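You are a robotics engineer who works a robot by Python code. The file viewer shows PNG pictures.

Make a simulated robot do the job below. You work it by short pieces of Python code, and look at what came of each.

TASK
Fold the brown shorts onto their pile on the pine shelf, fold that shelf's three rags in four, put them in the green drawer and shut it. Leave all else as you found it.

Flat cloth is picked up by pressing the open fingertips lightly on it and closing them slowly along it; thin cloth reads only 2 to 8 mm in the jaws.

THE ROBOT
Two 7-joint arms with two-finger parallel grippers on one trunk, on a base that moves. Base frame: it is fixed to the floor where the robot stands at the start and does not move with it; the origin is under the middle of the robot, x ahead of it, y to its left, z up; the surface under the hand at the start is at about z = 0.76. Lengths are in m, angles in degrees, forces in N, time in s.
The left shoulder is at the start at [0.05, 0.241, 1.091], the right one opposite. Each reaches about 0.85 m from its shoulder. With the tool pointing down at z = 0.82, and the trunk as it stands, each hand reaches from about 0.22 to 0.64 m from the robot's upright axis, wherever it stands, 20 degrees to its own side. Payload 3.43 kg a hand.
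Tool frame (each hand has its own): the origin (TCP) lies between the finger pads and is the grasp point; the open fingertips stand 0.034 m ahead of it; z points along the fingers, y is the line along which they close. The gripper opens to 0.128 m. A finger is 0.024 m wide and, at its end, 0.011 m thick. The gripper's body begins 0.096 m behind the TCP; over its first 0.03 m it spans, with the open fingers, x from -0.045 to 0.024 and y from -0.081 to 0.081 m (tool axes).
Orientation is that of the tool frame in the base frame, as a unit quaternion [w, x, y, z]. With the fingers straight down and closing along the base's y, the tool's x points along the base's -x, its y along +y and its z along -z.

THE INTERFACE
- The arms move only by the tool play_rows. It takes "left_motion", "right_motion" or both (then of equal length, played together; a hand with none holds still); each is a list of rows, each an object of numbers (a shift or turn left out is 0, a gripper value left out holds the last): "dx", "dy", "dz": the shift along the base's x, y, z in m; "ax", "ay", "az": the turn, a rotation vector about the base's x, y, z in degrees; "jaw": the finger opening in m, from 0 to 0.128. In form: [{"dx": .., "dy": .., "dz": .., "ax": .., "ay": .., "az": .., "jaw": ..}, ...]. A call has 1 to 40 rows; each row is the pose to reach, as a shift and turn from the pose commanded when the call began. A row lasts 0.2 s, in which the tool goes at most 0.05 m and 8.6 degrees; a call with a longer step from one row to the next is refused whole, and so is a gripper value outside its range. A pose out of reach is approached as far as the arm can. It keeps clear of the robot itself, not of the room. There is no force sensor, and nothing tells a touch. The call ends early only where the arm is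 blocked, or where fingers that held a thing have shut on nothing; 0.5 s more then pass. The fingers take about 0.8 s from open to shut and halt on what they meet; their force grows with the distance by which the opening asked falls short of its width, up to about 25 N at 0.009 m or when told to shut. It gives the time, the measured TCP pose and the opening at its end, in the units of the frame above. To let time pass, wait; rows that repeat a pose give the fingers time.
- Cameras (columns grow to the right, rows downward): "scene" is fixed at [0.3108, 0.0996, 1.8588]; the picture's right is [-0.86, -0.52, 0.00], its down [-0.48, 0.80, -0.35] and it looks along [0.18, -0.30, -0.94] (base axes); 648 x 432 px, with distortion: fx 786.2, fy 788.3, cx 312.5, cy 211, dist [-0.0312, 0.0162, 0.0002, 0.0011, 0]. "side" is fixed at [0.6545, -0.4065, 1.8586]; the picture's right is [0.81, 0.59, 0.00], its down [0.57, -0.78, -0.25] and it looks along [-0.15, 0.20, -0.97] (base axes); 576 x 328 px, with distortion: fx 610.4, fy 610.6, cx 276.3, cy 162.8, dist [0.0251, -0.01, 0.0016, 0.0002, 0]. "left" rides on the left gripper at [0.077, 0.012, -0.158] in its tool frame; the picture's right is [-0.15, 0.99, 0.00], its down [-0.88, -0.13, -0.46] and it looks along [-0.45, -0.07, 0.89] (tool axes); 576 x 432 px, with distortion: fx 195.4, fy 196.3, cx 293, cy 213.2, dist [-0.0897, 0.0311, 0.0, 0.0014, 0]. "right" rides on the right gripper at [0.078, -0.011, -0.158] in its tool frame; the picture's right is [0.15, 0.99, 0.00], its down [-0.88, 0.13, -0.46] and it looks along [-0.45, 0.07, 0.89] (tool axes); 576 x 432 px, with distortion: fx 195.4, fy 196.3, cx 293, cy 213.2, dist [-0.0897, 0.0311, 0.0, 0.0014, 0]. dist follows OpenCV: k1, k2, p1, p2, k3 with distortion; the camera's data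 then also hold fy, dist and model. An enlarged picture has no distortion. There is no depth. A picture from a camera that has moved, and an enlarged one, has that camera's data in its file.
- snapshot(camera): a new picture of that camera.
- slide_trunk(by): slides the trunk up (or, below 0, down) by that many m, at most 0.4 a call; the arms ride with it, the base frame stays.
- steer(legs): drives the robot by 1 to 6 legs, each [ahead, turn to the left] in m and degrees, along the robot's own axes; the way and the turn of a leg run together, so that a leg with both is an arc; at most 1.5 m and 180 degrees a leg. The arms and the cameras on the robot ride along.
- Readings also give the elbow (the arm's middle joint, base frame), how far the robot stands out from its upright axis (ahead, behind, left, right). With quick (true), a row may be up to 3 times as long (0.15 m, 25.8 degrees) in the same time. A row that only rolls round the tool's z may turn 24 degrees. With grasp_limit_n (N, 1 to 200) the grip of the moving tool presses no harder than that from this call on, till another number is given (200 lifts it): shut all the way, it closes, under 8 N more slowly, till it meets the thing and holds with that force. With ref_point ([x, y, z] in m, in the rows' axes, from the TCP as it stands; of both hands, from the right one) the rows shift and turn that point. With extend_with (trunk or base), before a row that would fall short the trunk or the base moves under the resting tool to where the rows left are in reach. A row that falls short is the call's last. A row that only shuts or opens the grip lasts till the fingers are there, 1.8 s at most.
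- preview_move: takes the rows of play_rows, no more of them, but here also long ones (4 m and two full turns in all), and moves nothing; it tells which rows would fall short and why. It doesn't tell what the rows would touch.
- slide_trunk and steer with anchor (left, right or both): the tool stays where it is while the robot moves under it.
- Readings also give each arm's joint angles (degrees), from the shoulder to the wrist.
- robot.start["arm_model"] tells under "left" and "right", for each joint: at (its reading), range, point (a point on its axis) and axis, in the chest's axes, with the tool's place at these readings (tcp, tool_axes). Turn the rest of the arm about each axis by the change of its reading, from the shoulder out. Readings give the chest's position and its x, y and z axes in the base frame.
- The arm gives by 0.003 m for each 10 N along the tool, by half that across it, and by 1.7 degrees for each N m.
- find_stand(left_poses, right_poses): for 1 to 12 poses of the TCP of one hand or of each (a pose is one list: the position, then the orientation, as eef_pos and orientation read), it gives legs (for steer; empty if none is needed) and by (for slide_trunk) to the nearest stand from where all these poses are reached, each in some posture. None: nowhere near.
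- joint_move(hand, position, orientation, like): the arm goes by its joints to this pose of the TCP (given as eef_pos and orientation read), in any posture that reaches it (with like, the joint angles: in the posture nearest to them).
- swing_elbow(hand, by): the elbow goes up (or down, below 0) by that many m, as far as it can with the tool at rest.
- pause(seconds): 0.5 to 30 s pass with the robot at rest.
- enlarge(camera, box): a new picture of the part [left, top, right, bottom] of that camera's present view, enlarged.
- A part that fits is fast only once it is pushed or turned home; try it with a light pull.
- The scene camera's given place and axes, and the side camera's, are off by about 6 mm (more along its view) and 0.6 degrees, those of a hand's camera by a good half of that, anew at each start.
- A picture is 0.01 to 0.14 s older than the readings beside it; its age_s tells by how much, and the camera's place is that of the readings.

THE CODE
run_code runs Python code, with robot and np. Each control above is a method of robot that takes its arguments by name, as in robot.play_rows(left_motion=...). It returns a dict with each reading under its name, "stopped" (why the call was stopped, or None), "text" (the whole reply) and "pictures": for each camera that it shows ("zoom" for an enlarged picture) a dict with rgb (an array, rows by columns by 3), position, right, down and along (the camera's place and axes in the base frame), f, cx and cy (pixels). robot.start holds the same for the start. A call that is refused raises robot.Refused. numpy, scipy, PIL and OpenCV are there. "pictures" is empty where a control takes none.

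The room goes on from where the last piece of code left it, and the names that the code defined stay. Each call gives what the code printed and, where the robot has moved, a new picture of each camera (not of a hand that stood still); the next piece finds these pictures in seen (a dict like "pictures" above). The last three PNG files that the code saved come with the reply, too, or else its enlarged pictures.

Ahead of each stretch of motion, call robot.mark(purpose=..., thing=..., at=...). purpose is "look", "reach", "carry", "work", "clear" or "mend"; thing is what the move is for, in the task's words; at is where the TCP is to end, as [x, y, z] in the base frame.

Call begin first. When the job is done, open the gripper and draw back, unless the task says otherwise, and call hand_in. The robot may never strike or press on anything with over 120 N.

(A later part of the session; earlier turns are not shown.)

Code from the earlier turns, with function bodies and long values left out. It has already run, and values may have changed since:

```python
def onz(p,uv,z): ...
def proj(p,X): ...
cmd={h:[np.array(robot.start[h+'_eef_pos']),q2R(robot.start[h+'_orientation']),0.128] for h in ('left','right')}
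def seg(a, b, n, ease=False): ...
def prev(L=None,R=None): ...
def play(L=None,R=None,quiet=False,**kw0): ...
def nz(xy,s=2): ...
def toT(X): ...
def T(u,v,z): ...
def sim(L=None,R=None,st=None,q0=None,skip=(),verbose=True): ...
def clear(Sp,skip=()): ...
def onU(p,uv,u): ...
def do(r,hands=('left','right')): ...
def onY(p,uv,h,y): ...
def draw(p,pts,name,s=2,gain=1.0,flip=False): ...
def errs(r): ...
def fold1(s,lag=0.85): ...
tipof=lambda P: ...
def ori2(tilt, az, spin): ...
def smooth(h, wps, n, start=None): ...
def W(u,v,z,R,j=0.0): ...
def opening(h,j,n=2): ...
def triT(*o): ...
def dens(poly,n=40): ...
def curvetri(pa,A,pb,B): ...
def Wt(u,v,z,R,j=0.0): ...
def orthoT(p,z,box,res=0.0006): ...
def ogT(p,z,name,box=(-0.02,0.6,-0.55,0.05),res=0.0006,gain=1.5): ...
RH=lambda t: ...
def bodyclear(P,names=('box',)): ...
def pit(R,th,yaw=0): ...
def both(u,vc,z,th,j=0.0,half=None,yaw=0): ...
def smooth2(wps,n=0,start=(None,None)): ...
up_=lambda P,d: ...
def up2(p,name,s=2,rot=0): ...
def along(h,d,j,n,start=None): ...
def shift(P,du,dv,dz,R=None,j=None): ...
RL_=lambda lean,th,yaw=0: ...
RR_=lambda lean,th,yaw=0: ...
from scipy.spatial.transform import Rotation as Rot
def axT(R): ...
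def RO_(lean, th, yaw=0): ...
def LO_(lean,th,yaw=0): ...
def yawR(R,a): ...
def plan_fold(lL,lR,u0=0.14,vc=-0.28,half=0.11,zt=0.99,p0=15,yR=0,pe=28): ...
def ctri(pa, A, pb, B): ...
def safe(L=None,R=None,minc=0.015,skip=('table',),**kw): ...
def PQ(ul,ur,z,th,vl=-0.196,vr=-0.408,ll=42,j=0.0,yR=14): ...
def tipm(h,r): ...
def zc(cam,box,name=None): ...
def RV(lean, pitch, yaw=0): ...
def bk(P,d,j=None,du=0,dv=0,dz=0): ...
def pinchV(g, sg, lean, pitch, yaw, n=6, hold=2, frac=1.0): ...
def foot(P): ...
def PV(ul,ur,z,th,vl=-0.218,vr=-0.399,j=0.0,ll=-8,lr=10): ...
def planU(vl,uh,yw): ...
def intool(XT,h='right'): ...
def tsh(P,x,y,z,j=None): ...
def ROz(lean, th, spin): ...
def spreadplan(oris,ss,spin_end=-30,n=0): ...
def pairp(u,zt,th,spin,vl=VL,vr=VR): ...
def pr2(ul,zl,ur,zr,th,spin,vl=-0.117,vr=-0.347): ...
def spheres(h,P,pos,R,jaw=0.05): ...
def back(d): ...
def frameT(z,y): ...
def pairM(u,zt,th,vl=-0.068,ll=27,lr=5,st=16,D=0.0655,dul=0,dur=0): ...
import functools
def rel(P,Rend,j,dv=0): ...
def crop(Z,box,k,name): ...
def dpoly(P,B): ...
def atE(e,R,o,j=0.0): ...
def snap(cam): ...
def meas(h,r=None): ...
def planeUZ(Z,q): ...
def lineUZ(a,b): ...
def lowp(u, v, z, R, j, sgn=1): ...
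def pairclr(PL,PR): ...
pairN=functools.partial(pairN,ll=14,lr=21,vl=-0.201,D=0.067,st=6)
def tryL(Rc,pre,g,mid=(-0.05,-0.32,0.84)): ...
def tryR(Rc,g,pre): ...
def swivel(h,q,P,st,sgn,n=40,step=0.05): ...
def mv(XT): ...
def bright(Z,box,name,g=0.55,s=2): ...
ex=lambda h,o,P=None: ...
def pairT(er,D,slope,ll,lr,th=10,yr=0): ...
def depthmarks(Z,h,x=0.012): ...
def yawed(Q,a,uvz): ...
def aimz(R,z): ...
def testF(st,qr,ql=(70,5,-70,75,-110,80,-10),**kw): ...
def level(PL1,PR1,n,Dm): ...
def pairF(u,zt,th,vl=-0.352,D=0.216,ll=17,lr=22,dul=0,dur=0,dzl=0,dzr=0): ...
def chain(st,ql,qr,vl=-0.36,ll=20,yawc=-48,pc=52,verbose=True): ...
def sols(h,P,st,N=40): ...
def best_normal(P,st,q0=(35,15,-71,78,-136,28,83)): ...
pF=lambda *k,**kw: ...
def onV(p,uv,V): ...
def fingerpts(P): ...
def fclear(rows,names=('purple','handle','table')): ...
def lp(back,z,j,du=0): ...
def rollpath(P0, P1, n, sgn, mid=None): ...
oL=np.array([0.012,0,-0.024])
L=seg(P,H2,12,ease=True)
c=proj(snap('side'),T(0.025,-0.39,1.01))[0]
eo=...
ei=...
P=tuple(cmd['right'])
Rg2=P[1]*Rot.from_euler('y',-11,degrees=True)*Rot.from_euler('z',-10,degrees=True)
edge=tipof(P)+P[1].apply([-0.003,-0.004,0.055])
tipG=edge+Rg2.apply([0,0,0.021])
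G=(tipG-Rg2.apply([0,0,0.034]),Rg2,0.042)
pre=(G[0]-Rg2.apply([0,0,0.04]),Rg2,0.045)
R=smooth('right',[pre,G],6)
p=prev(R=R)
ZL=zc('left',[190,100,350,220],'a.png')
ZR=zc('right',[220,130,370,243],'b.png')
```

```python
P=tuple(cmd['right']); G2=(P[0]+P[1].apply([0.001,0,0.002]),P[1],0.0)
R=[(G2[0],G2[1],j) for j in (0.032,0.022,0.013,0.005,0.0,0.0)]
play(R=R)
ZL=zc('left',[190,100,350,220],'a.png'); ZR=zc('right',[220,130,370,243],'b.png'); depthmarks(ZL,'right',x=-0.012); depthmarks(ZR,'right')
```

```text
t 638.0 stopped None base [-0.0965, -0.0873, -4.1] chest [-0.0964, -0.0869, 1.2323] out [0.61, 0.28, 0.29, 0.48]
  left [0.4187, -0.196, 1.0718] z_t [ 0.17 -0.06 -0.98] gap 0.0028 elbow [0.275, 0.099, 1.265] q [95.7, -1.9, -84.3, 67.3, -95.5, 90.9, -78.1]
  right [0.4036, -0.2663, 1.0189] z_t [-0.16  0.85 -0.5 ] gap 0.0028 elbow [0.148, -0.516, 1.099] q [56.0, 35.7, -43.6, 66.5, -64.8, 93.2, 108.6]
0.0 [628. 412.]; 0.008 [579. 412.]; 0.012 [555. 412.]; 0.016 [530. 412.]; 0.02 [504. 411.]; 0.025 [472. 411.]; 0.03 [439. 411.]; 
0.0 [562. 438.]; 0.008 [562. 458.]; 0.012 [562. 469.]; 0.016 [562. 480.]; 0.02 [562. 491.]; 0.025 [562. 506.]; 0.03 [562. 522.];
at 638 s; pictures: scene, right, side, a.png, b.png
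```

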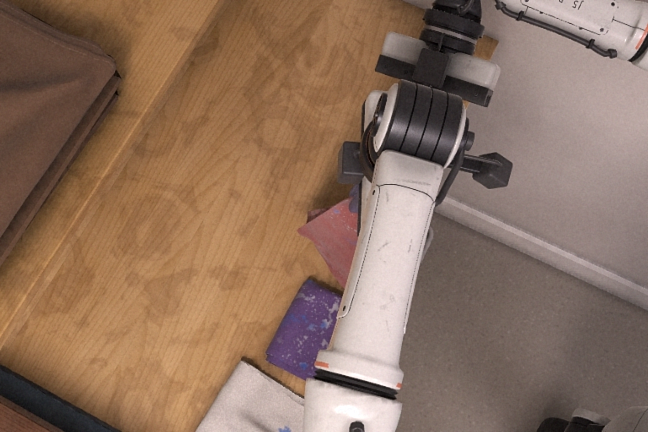

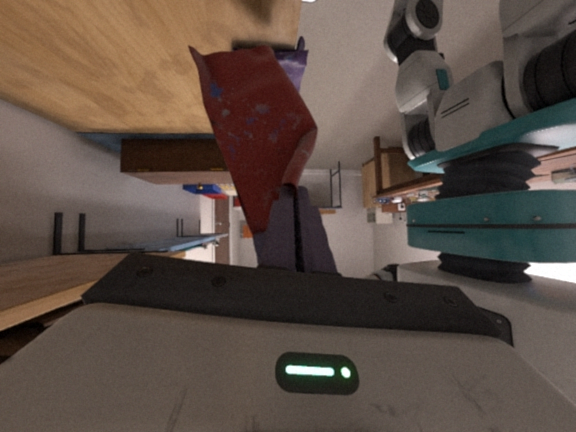

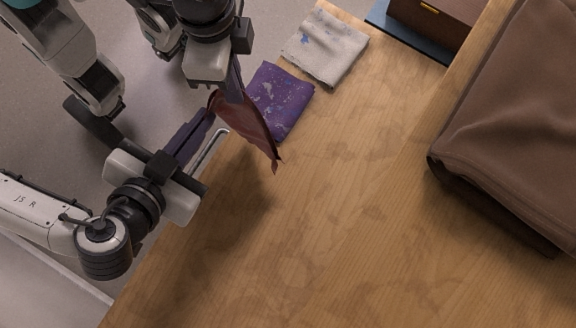

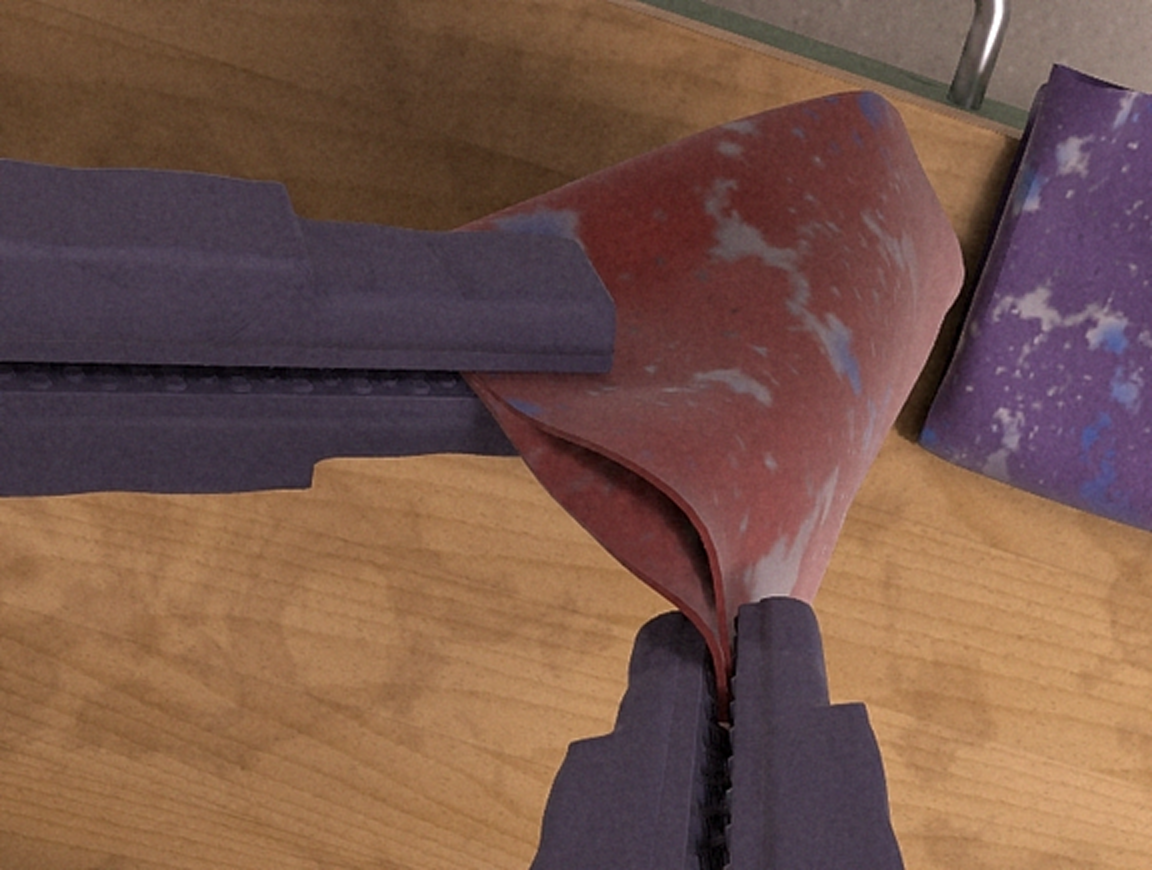

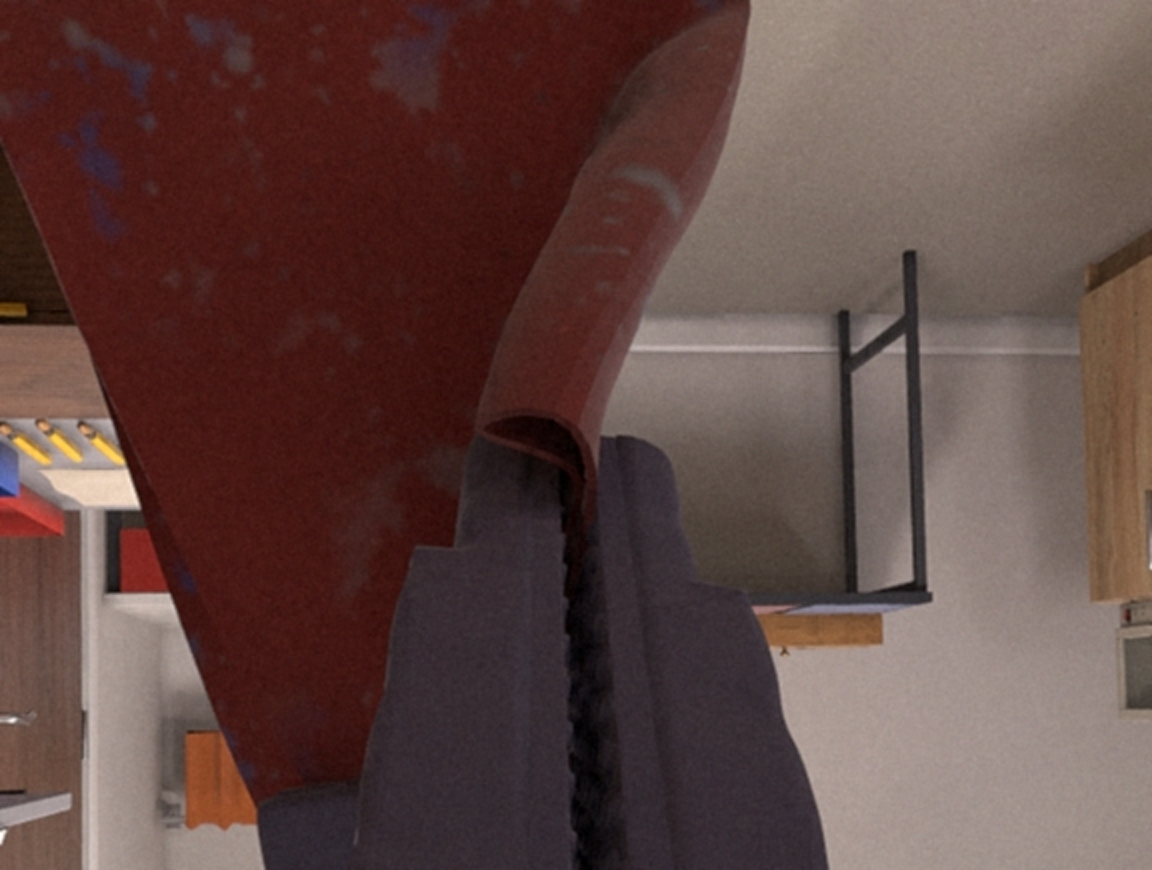

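```python
oR=np.array([-0.012,0,-0.0215])
el,er=ex('left',oL),ex('right',oR); print(el,er,np.linalg.norm(el-er))
PL0,PR0=tuple(cmd['left']),tuple(cmd['right'])
def pN(u,zt,th,vl=-0.362,D=0.063,ll=14,lr=21,st=6,dul=0,dur=0,dzr=0):
    return (atE((u+dul,vl,zt),RL_(ll,th-st/2),oL),atE((u+dur,vl-D,zt+dzr),RO_(lr,th+st/2),oR))
P1=pN(0.01,1.05,10,vl=-0.358)
L,R=level(*P1,14,0.001)
q,d=sim(L=L,R=R); print(d['pair'],d['r.wallR'])
wp=[pN(-0.047,1.03,11),pN(-0.04,0.98,11),pN(-0.005,0.973,12),pN(0.04,0.966,13),pN(0.095,0.943,15),pN(0.133,0.905,18),pN(0.158,0.864,21),pN(0.125,0.862,22),pN(0.07,0.854,25),pN(0.028,0.828,29),pN(-0.005,0.80,31)]
L2,R2=smooth2(wp,start=P1)
q2,d=sim(L=L2,R=R2,q0=q); print(d['pair'],d['r.wallR'])
```

```text
[ 0.035 -0.345  1.06 ] [ 0.0239 -0.3898  1.0226] 0.0593841813809582
{'r.wallR': (0.047, 13), 'pair': (0.013, 13)} n 14
  q {'left': array([ 90.,   6., -80.,  82., -97.,  85.,  -7.]), 'right': array([ 67.,  47., -52., 101., -93.,  90., 128.])}
(0.013, 13) (0.047, 13)
{'l.purple': (0.041, 14), 'r.wallR': (0.019, 1), 'pair': (0.013, 0)} n 15
  q {'left': array([  68.,    2., -106.,   85., -144.,   64.,   17.]), 'right': array([  29.,   53.,  -59.,  104., -129.,   39.,  121.])}
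(0.013, 0) (0.019, 1)
at 638 s; pictures: none, as the robot has not moved
```

```python
pN=functools.partial(pN,D=0.062,ll=18,lr=21) if not isinstance(pN,functools.partial) else pN
P1=pN(0.01,1.05,10,vl=-0.358)
L,R=level(*P1,15,0.001)
safe(L=L,R=R,minc=0.018)
p=prev(L=L,R=R); assert 'every row is in reach' in p['text']
robot.mark(purpose='mend',thing='red rag',at=P1[0][0].tolist())
play(L=L,R=R); print(meas('left'),meas('right'))
ZL=zc('left',[190,60,400,218],'a.png'); ZR=zc('right',[190,110,400,268],'b.png')
c=proj(snap('side'),T(0.02,-0.39,0.95))[0]; ZD=zc('side',[c[0]-70,c[1]-50,c[0]+70,c[1]+50],'c.png')
```

```text
{'r.wallR': (0.048, 14), 'pair': (0.025, 14)} n 15
  q {'left': array([ 88.,   8., -79.,  85., -98.,  82.,  -7.]), 'right': array([ 67.,  46., -52., 102., -94.,  90., 128.])}
every row is in reach
t 641.5 stopped None base [-0.0965, -0.0872, -4.1] chest [-0.0963, -0.0869, 1.2323] out [0.55, 0.28, 0.33, 0.53]
  left [0.3849, -0.203, 1.0565] z_t [ 0.14 -0.3  -0.94] gap 0.0028 elbow [0.281, 0.155, 1.227] q [88.3, 8.5, -79.3, 84.7, -97.3, 81.6, -7.2]
  right [0.3909, -0.2958, 1.0573] z_t [ 0.18  0.37 -0.91] gap 0.0028 elbow [0.133, -0.559, 1.158] q [67.5, 46.6, -52.0, 101.3, -93.2, 90.3, 128.4]
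[-0.0001  0.0008  0.0007] [-0.0001  0.      0.0001]
at 642 s; pictures: scene, right, left, side, a.png, b.png, c.png
```

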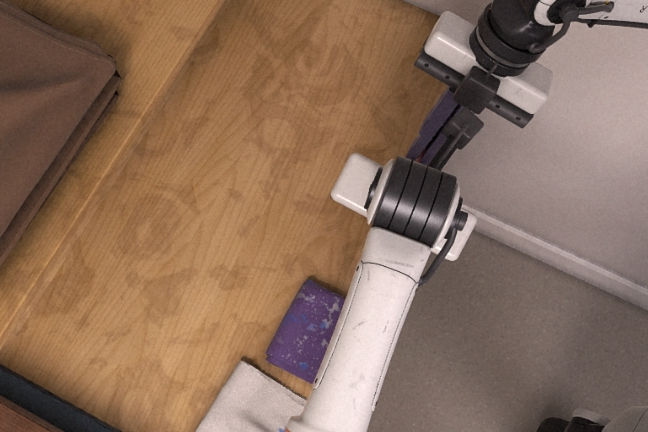

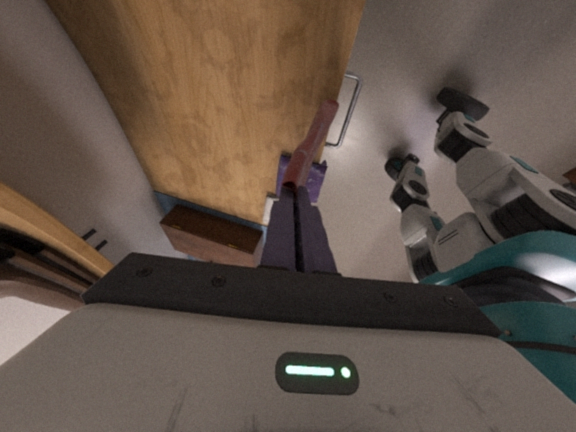

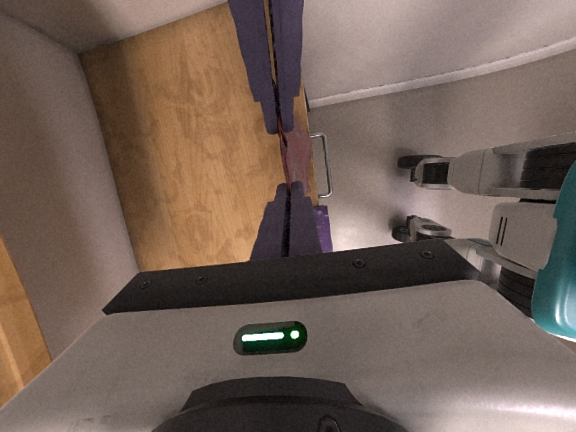

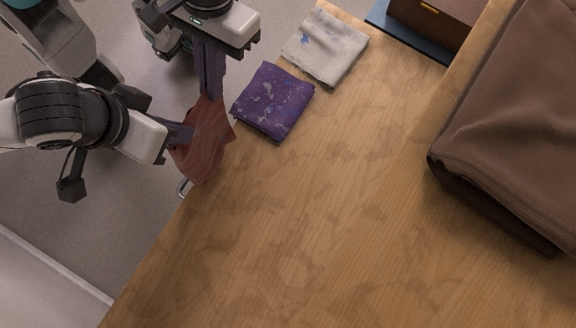

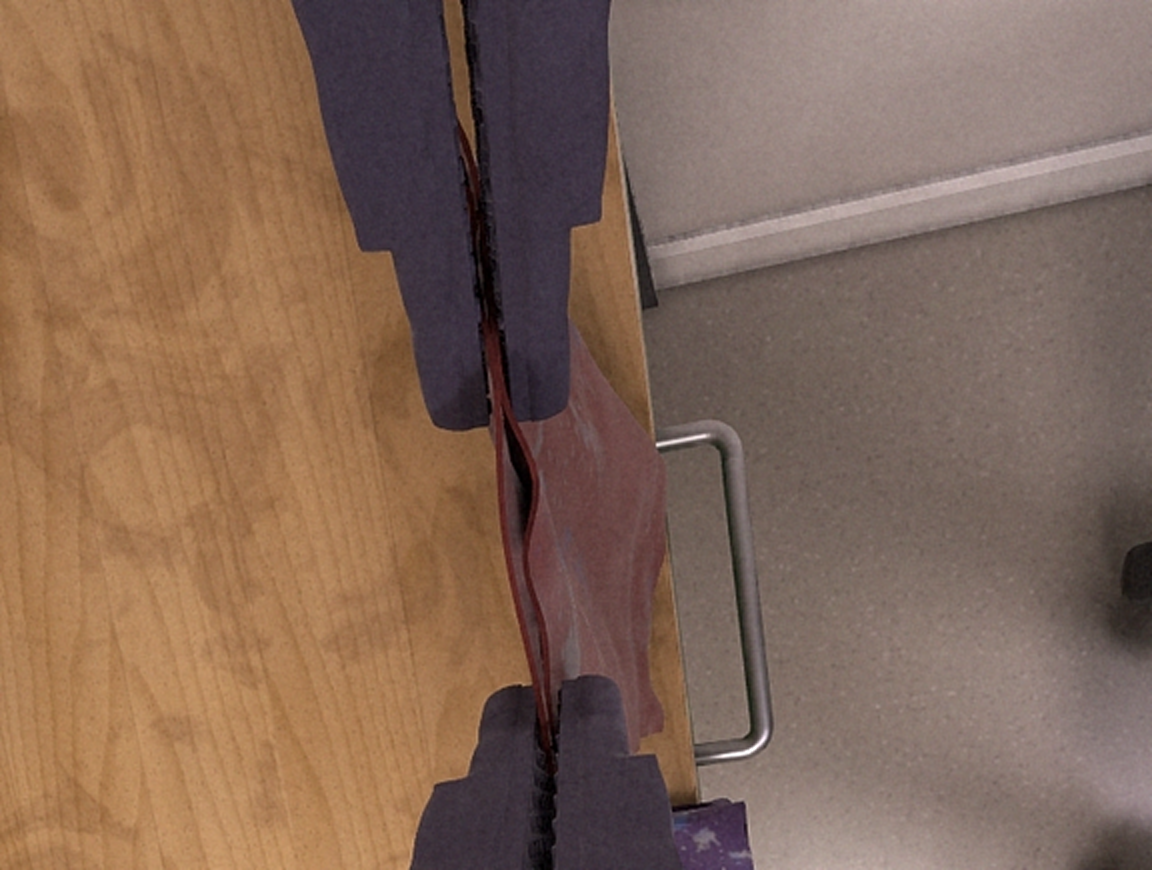

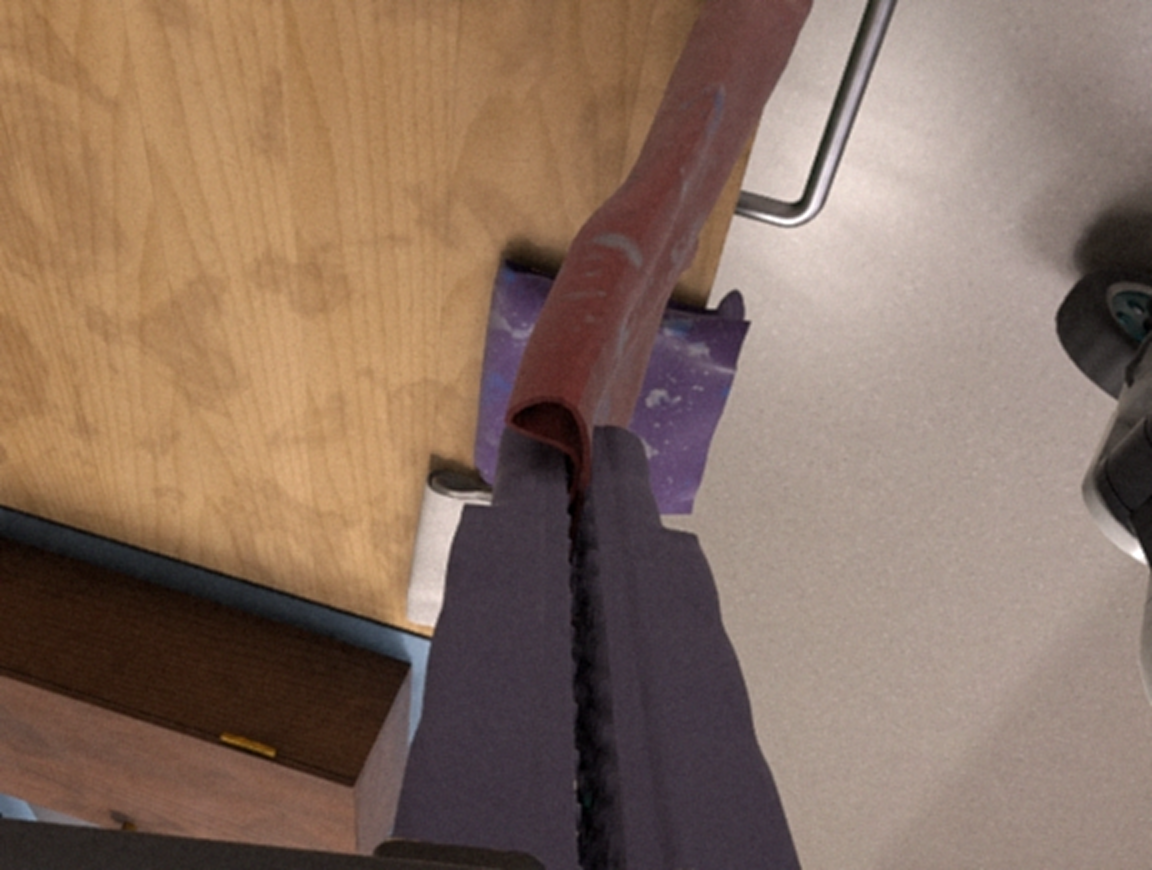

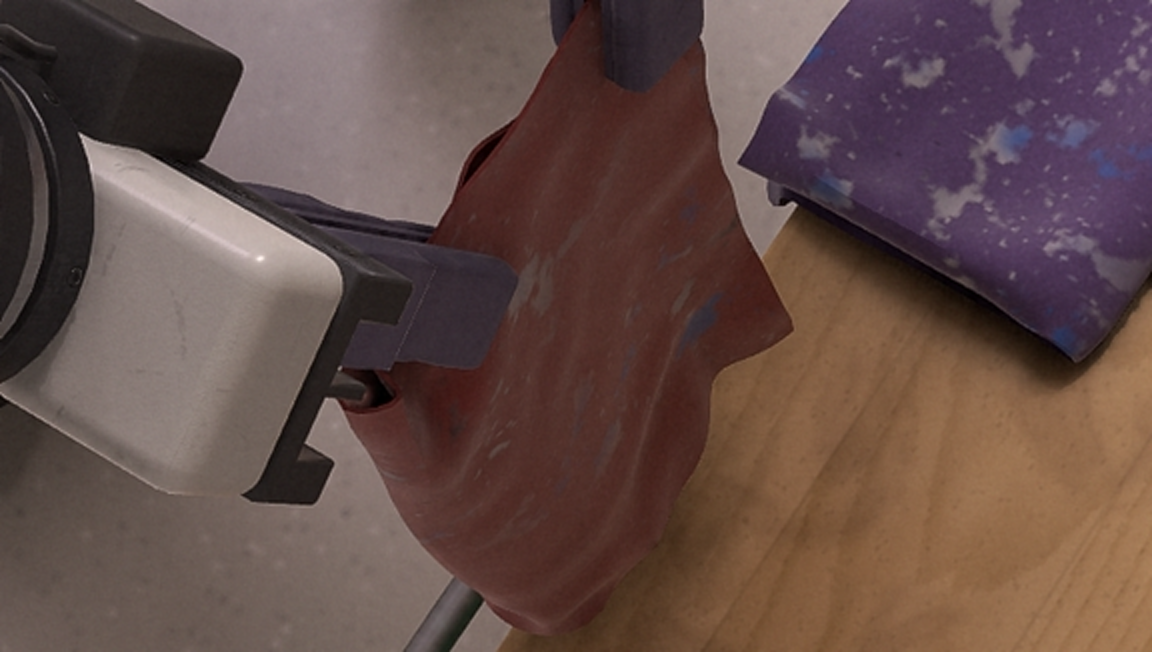

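```python
pN=functools.partial(pN,D=0.064)
wp=[pN(-0.025,1.046,11),pN(-0.047,1.022,11),pN(-0.04,0.98,11),pN(-0.005,0.973,12),pN(0.04,0.966,13),pN(0.095,0.943,15),pN(0.133,0.905,18)]
La,Ra=smooth2(wp[:3],7)
Lb,Rb=smooth2(wp[3:],12,start=wp[2])
L,R=La+[La[-1]]+Lb,Ra+[Ra[-1]]+Rb
safe(L=L,R=R,minc=0.018)
p=prev(L=L,R=R); assert 'every row is in reach' in p['text']
robot.mark(purpose='mend',thing='red rag',at=wp[-1][0][0].tolist())
play(L=L,R=R)
ZL=zc('left',[250,60,470,225],'a.png'); ZR=zc('right',[250,40,480,212],'b.png'); ZS=zc('scene',[350,200,470,300],'c.png')
```

```text
{'r.wallR': (0.018, 4), 'pair': (0.026, 0)} n 20
  q {'left': array([  77.,    1.,  -88.,   55., -107.,   61.,  -28.]), 'right': array([  59.,   32.,  -58.,   71., -106.,   68.,  106.])}
every row is in reach
t 646.5 stopped None base [-0.0965, -0.0873, -4.1] chest [-0.0965, -0.0869, 1.2323] out [0.66, 0.28, 0.29, 0.47]
  left [0.507, -0.1986, 0.911] z_t [ 0.26 -0.3  -0.92] gap 0.0028 elbow [0.271, 0.114, 1.161] q [76.6, 0.9, -87.2, 54.6, -106.8, 61.4, -28.9]
  right [0.513, -0.2926, 0.9121] z_t [ 0.3   0.39 -0.87] gap 0.0028 elbow [0.164, -0.498, 1.103] q [59.1, 32.3, -57.0, 70.9, -105.9, 68.4, 105.6]
at 647 s; pictures: scene, right, left, side, a.png, b.png, c.png
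```

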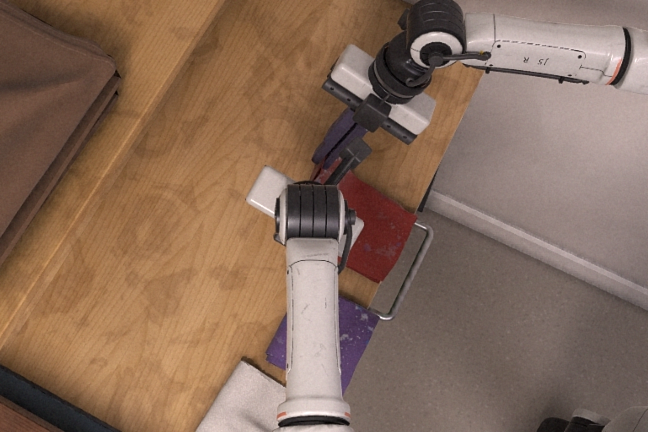

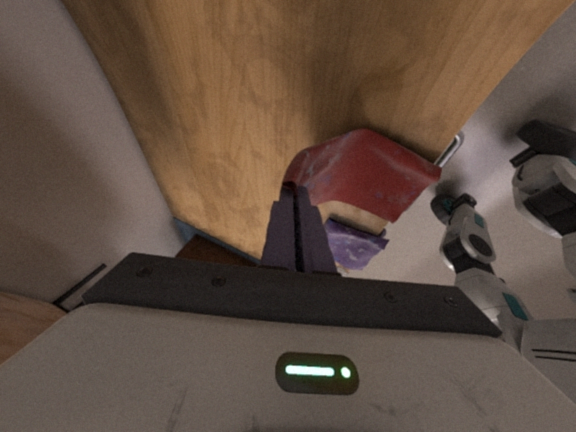

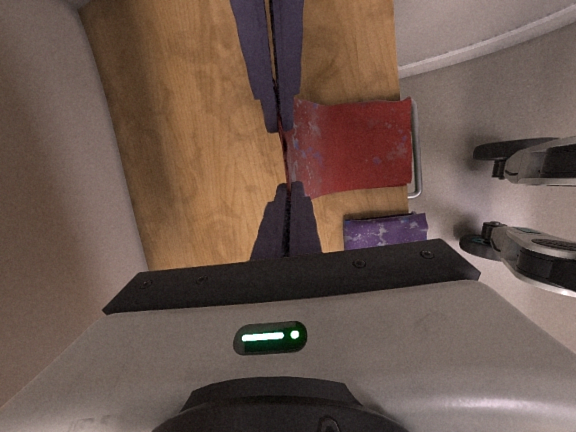

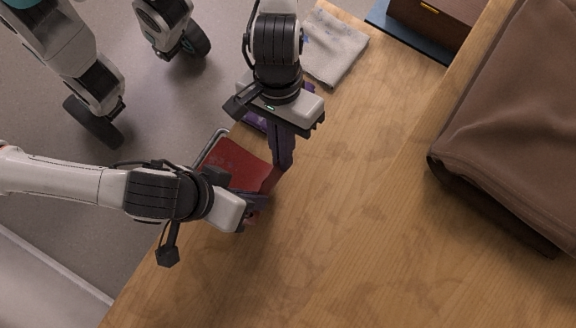

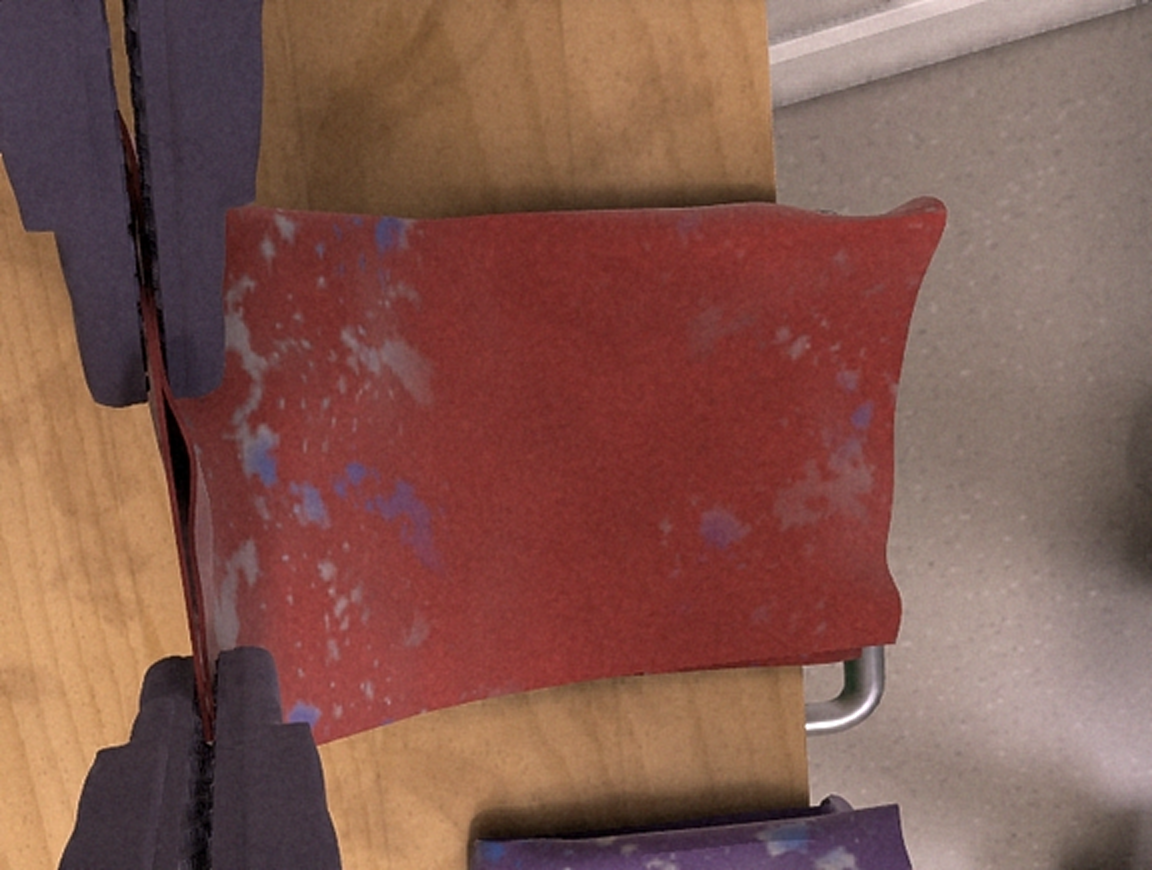

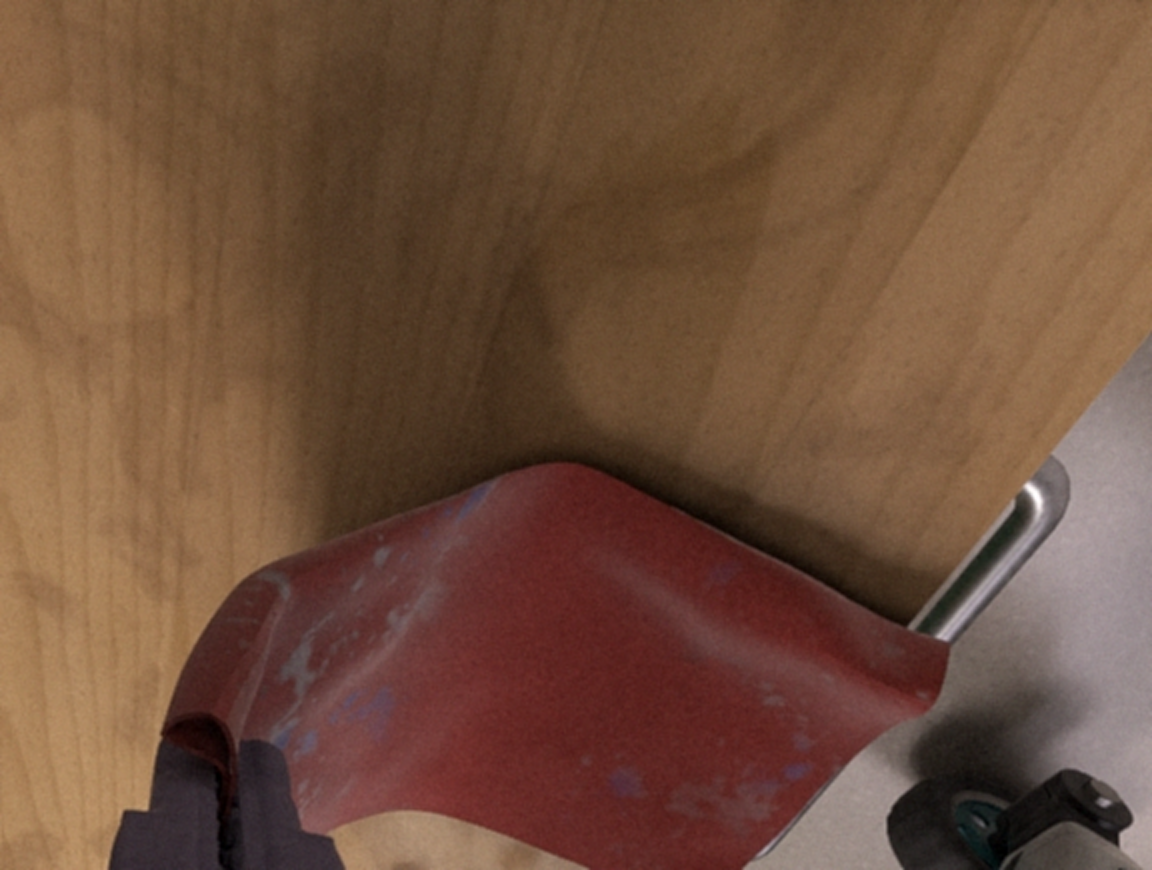

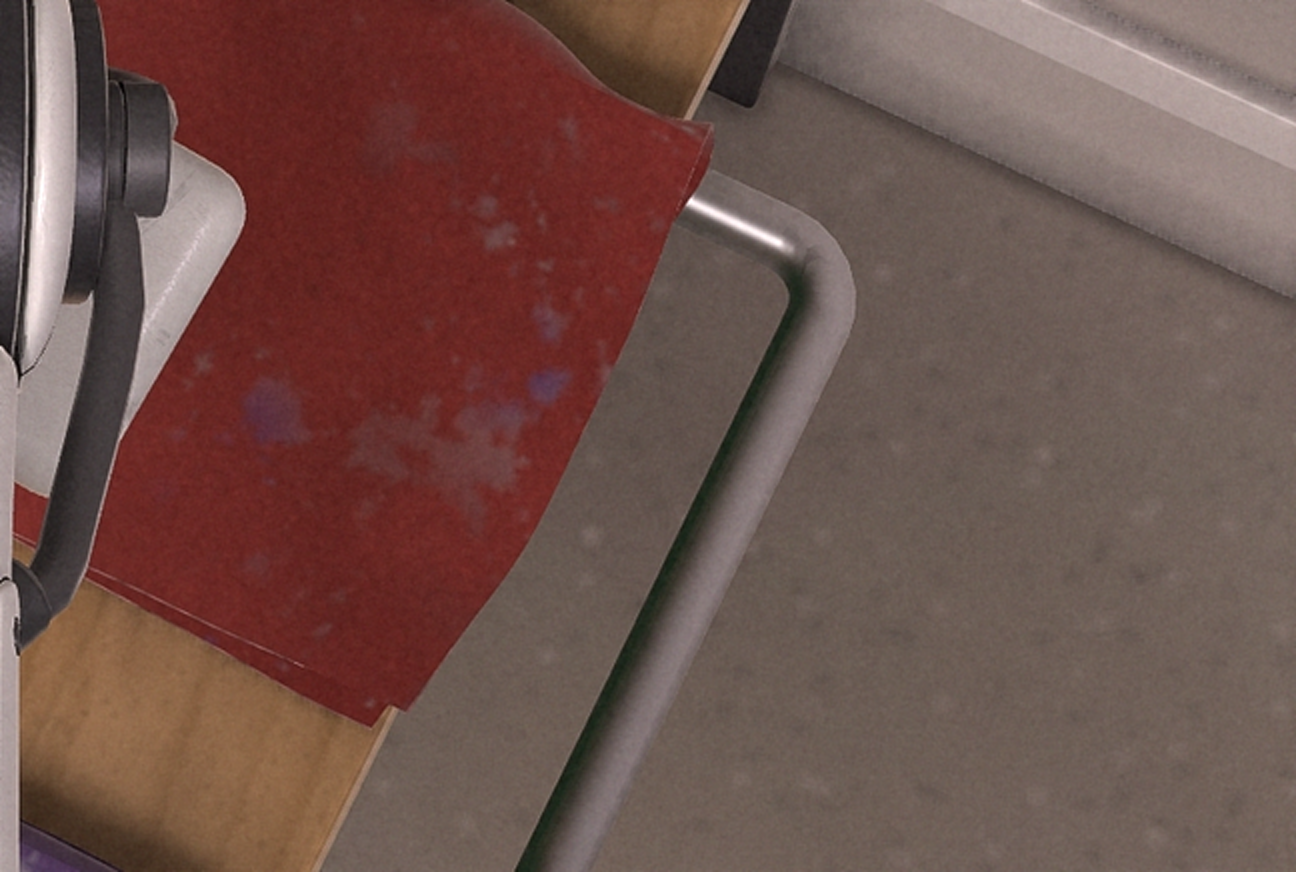

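```python
wp=[pN(0.152,0.870,21),pN(0.132,0.863,22),pN(0.088,0.854,25),pN(0.048,0.828,29)]
La,Ra=smooth2(wp[:1],3)
Lb,Rb=smooth2(wp[1:],8,start=wp[0])
L,R=La+Lb,Ra+Rb
safe(L=L,R=R,minc=0.018)
p=prev(L=L,R=R); assert 'every row is in reach' in p['text']
play(L=L,R=R)
ZL=zc('left',[220,60,440,225],'a.png'); ZR=zc('right',[220,80,440,245],'b.png'); ZS=zc('scene',[300,180,450,300],'c.png')
```

```text
{'l.purple': (0.046, 10), 'pair': (0.027, 10)} n 11
  q {'left': array([  69.,    6., -100.,   80., -137.,   57.,    4.]), 'right': array([  38.,   47.,  -58.,   95., -120.,   47.,  115.])}
every row is in reach
t 649.7 stopped None base [-0.0965, -0.0872, -4.1] chest [-0.0963, -0.0868, 1.2323] out [0.57, 0.28, 0.32, 0.53]
  left [0.4214, -0.205, 0.834] z_t [ 0.44 -0.28 -0.85] gap 0.0028 elbow [0.258, 0.144, 1.117] q [68.7, 6.2, -99.2, 80.0, -137.4, 57.4, 3.3]
  right [0.4261, -0.2991, 0.8347] z_t [ 0.46  0.4  -0.79] gap 0.0028 elbow [0.067, -0.556, 1.063] q [37.9, 47.0, -57.3, 95.8, -120.1, 46.8, 114.6]
at 650 s; pictures: scene, right, left, side, a.png, b.png, c.png
```

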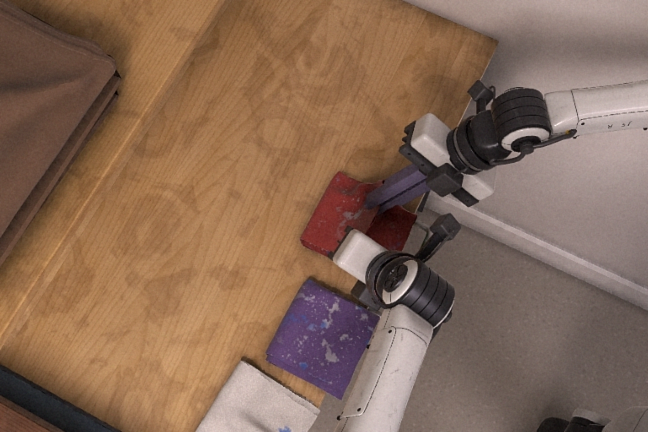

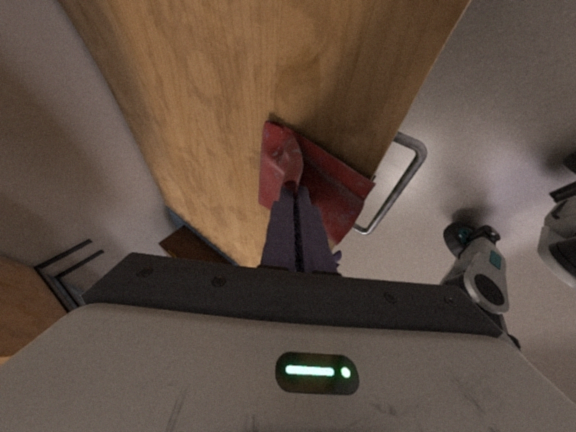

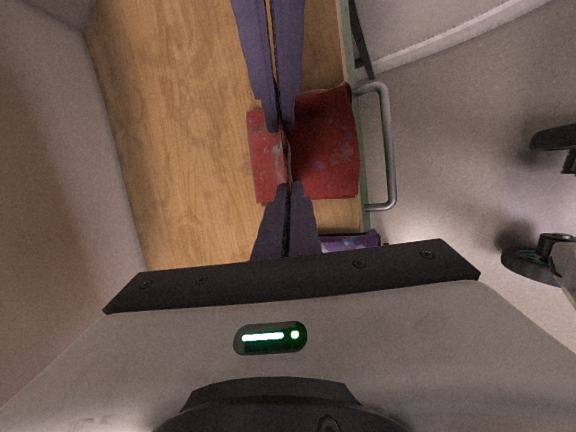

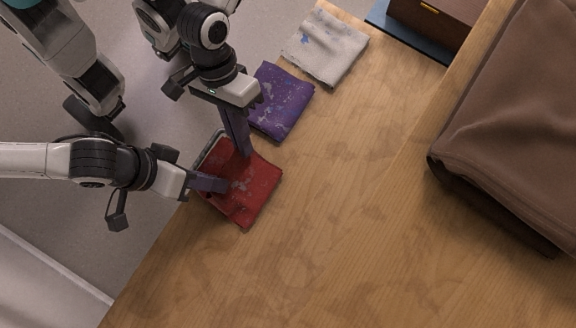

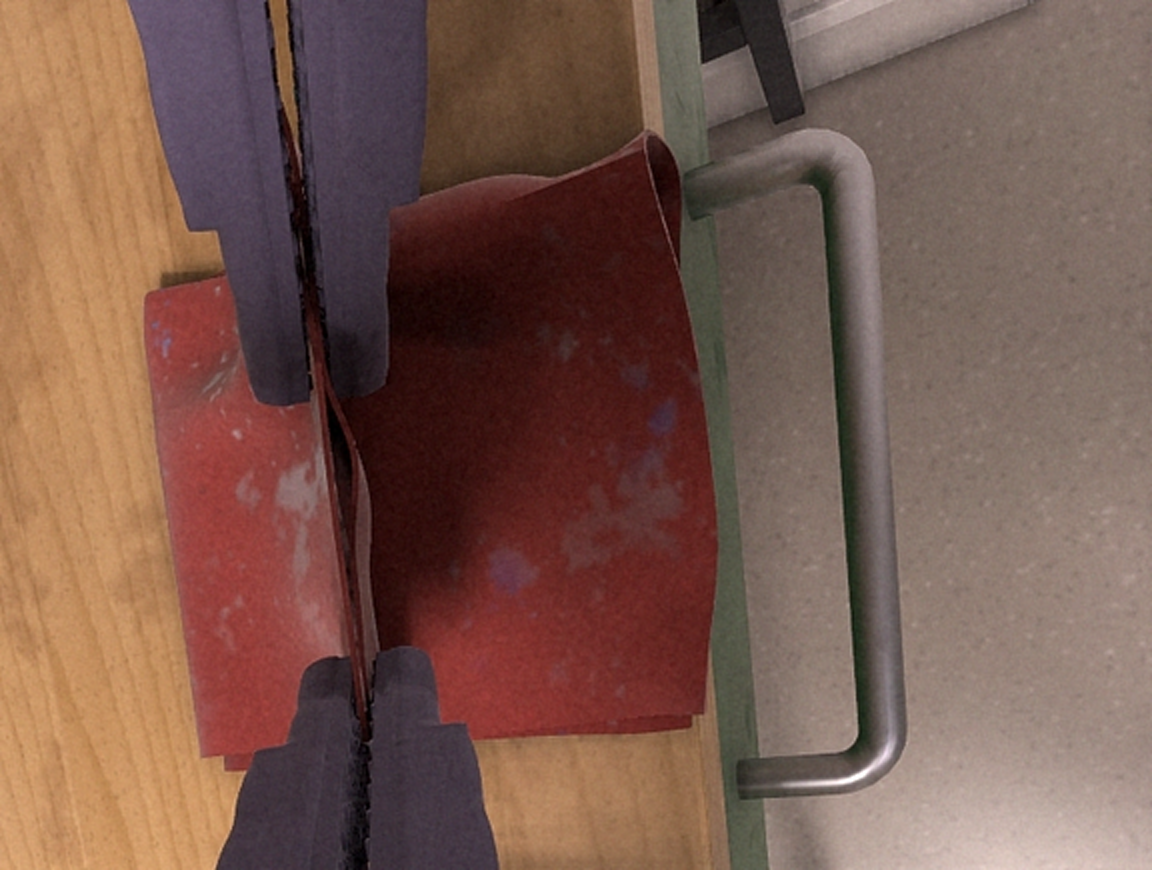

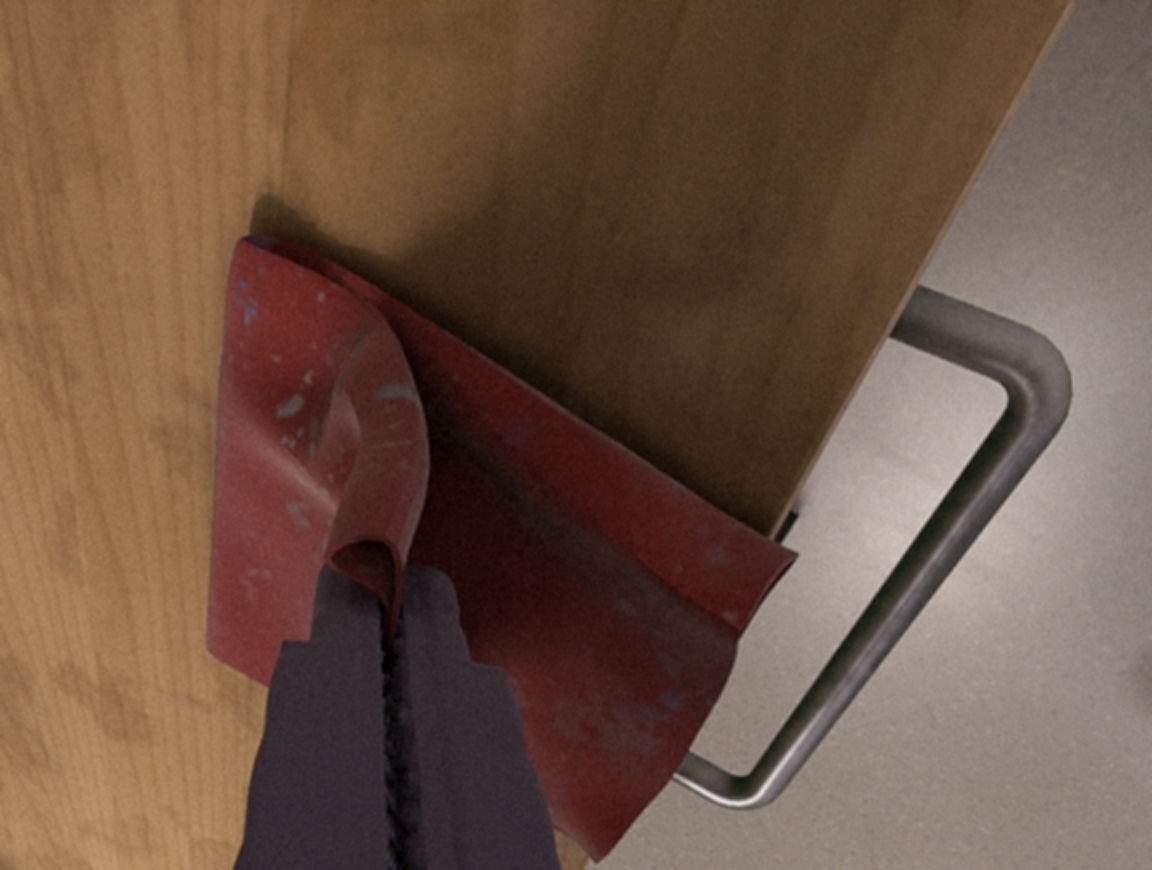

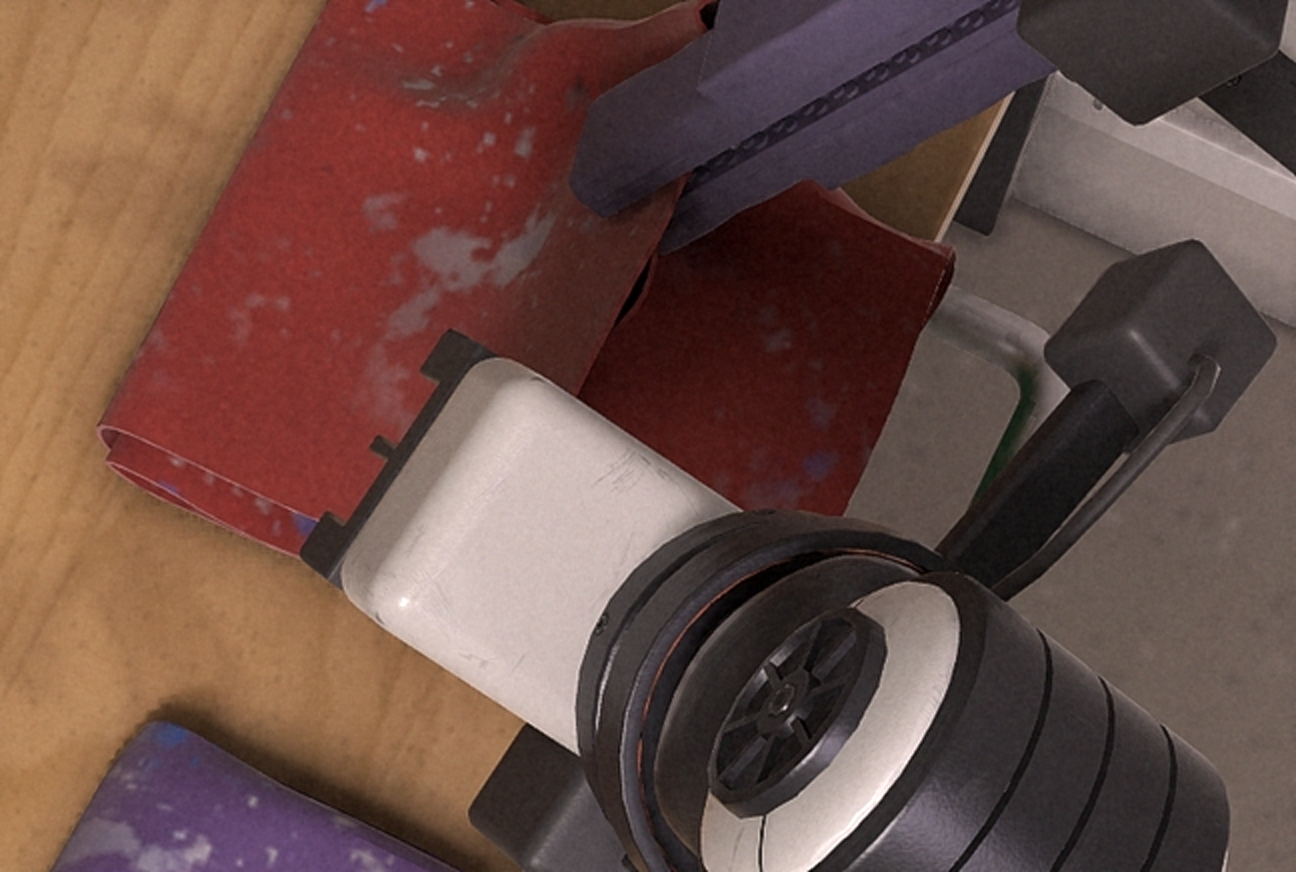

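```python
for nm,uv,z in [('upper of lower, left',(704,713),0.765),('bottom left',(690,728),0.762),('mid',(717,530),0.765),('spine left',(202,755),0.772),('spine right',(146,295),0.775)]:
    print(nm,toT(onz(ZL,nz(uv),z)).round(4))
print('loop top',triT((ZL,nz((645,150))),(ZR,nz((738,640))),(ZS,nz((945,258)))))
print('loop outer',triT((ZL,nz((672,160))),(ZR,nz((797,553)))))
print('left corner',triT((ZL,nz((704,713))),(ZR,nz((598,860)))))
print('tips',toT(tipof(cmd['left'])),toT(tipof(cmd['right'])))
```

```text
upper of lower, left [-0.0003 -0.3484  0.765 ]
bottom left [ 0.0036 -0.3449  0.762 ]
mid [-0.0064 -0.3875  0.765 ]
spine left [ 0.1389 -0.3504  0.772 ]
spine right [ 0.1287 -0.4725  0.775 ]
loop top (array([-0.0044, -0.4528,  0.7889]), array([0.0029, 0.0012, 0.003 ]))
loop outer (array([-0.0053, -0.4612,  0.7676]), array([0.001, 0.001]))
left corner (array([-0.0016, -0.3489,  0.7691]), array([0.0004, 0.0004]))
tips [ 0.0596 -0.358   0.8042] [ 0.0609 -0.4295  0.8073]
at 650 s; pictures: none, as the robot has not moved
```

```python
FL=W(0.028,-0.364,0.779,RL_(18,30)); FR=W(0.022,-0.4345,0.782,RO_(21,35))
L=seg(tuple(cmd['left']),FL,4,ease=True); R=seg(tuple(cmd['right']),FR,4,ease=True)
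L2=rel(FL,RL_(19,35),0.016,0.006); R2=rel(FR,RO_(22,39),0.016,-0.006)
safe(L=L+L2,R=R+R2,minc=0.015)
p=prev(L=L+L2,R=R+R2); assert 'every row is in reach' in p['text']
play(L=L+L2,R=R+R2)
ZL=zc('left',[190,60,410,225],'a.png'); ZR=zc('right',[190,80,410,245],'b.png'); ZS=zc('scene',[300,180,450,300],'c.png')
```

```text
{'l.lim': (6.18, 7), 'l.purple': (0.043, 5), 'r.wallR': (0.021, 7), 'pair': (0.026, 1)} n 8
  q {'left': array([  65.,    7., -104.,   96., -158.,   69.,   20.]), 'right': array([  23.,   60.,  -55.,  112., -133.,   34.,  123.])}
every row is in reach
t 651.7 stopped None base [-0.0965, -0.0872, -4.1] chest [-0.0961, -0.0869, 1.2323] out [0.5, 0.28, 0.31, 0.57]
  left [0.3522, -0.2084, 0.8355] z_t [ 0.57 -0.29 -0.77] gap 0.0199 elbow [0.248, 0.149, 1.093] q [64.3, 6.8, -104.0, 95.9, -158.4, 69.2, 19.7]
  right [0.3521, -0.3163, 0.8366] z_t [ 0.55  0.42 -0.72] gap 0.0199 elbow [-0.006, -0.596, 1.081] q [22.4, 60.1, -53.3, 112.3, -132.0, 34.3, 122.7]
at 652 s; pictures: scene, right, left, side, a.png, b.png, c.png
```

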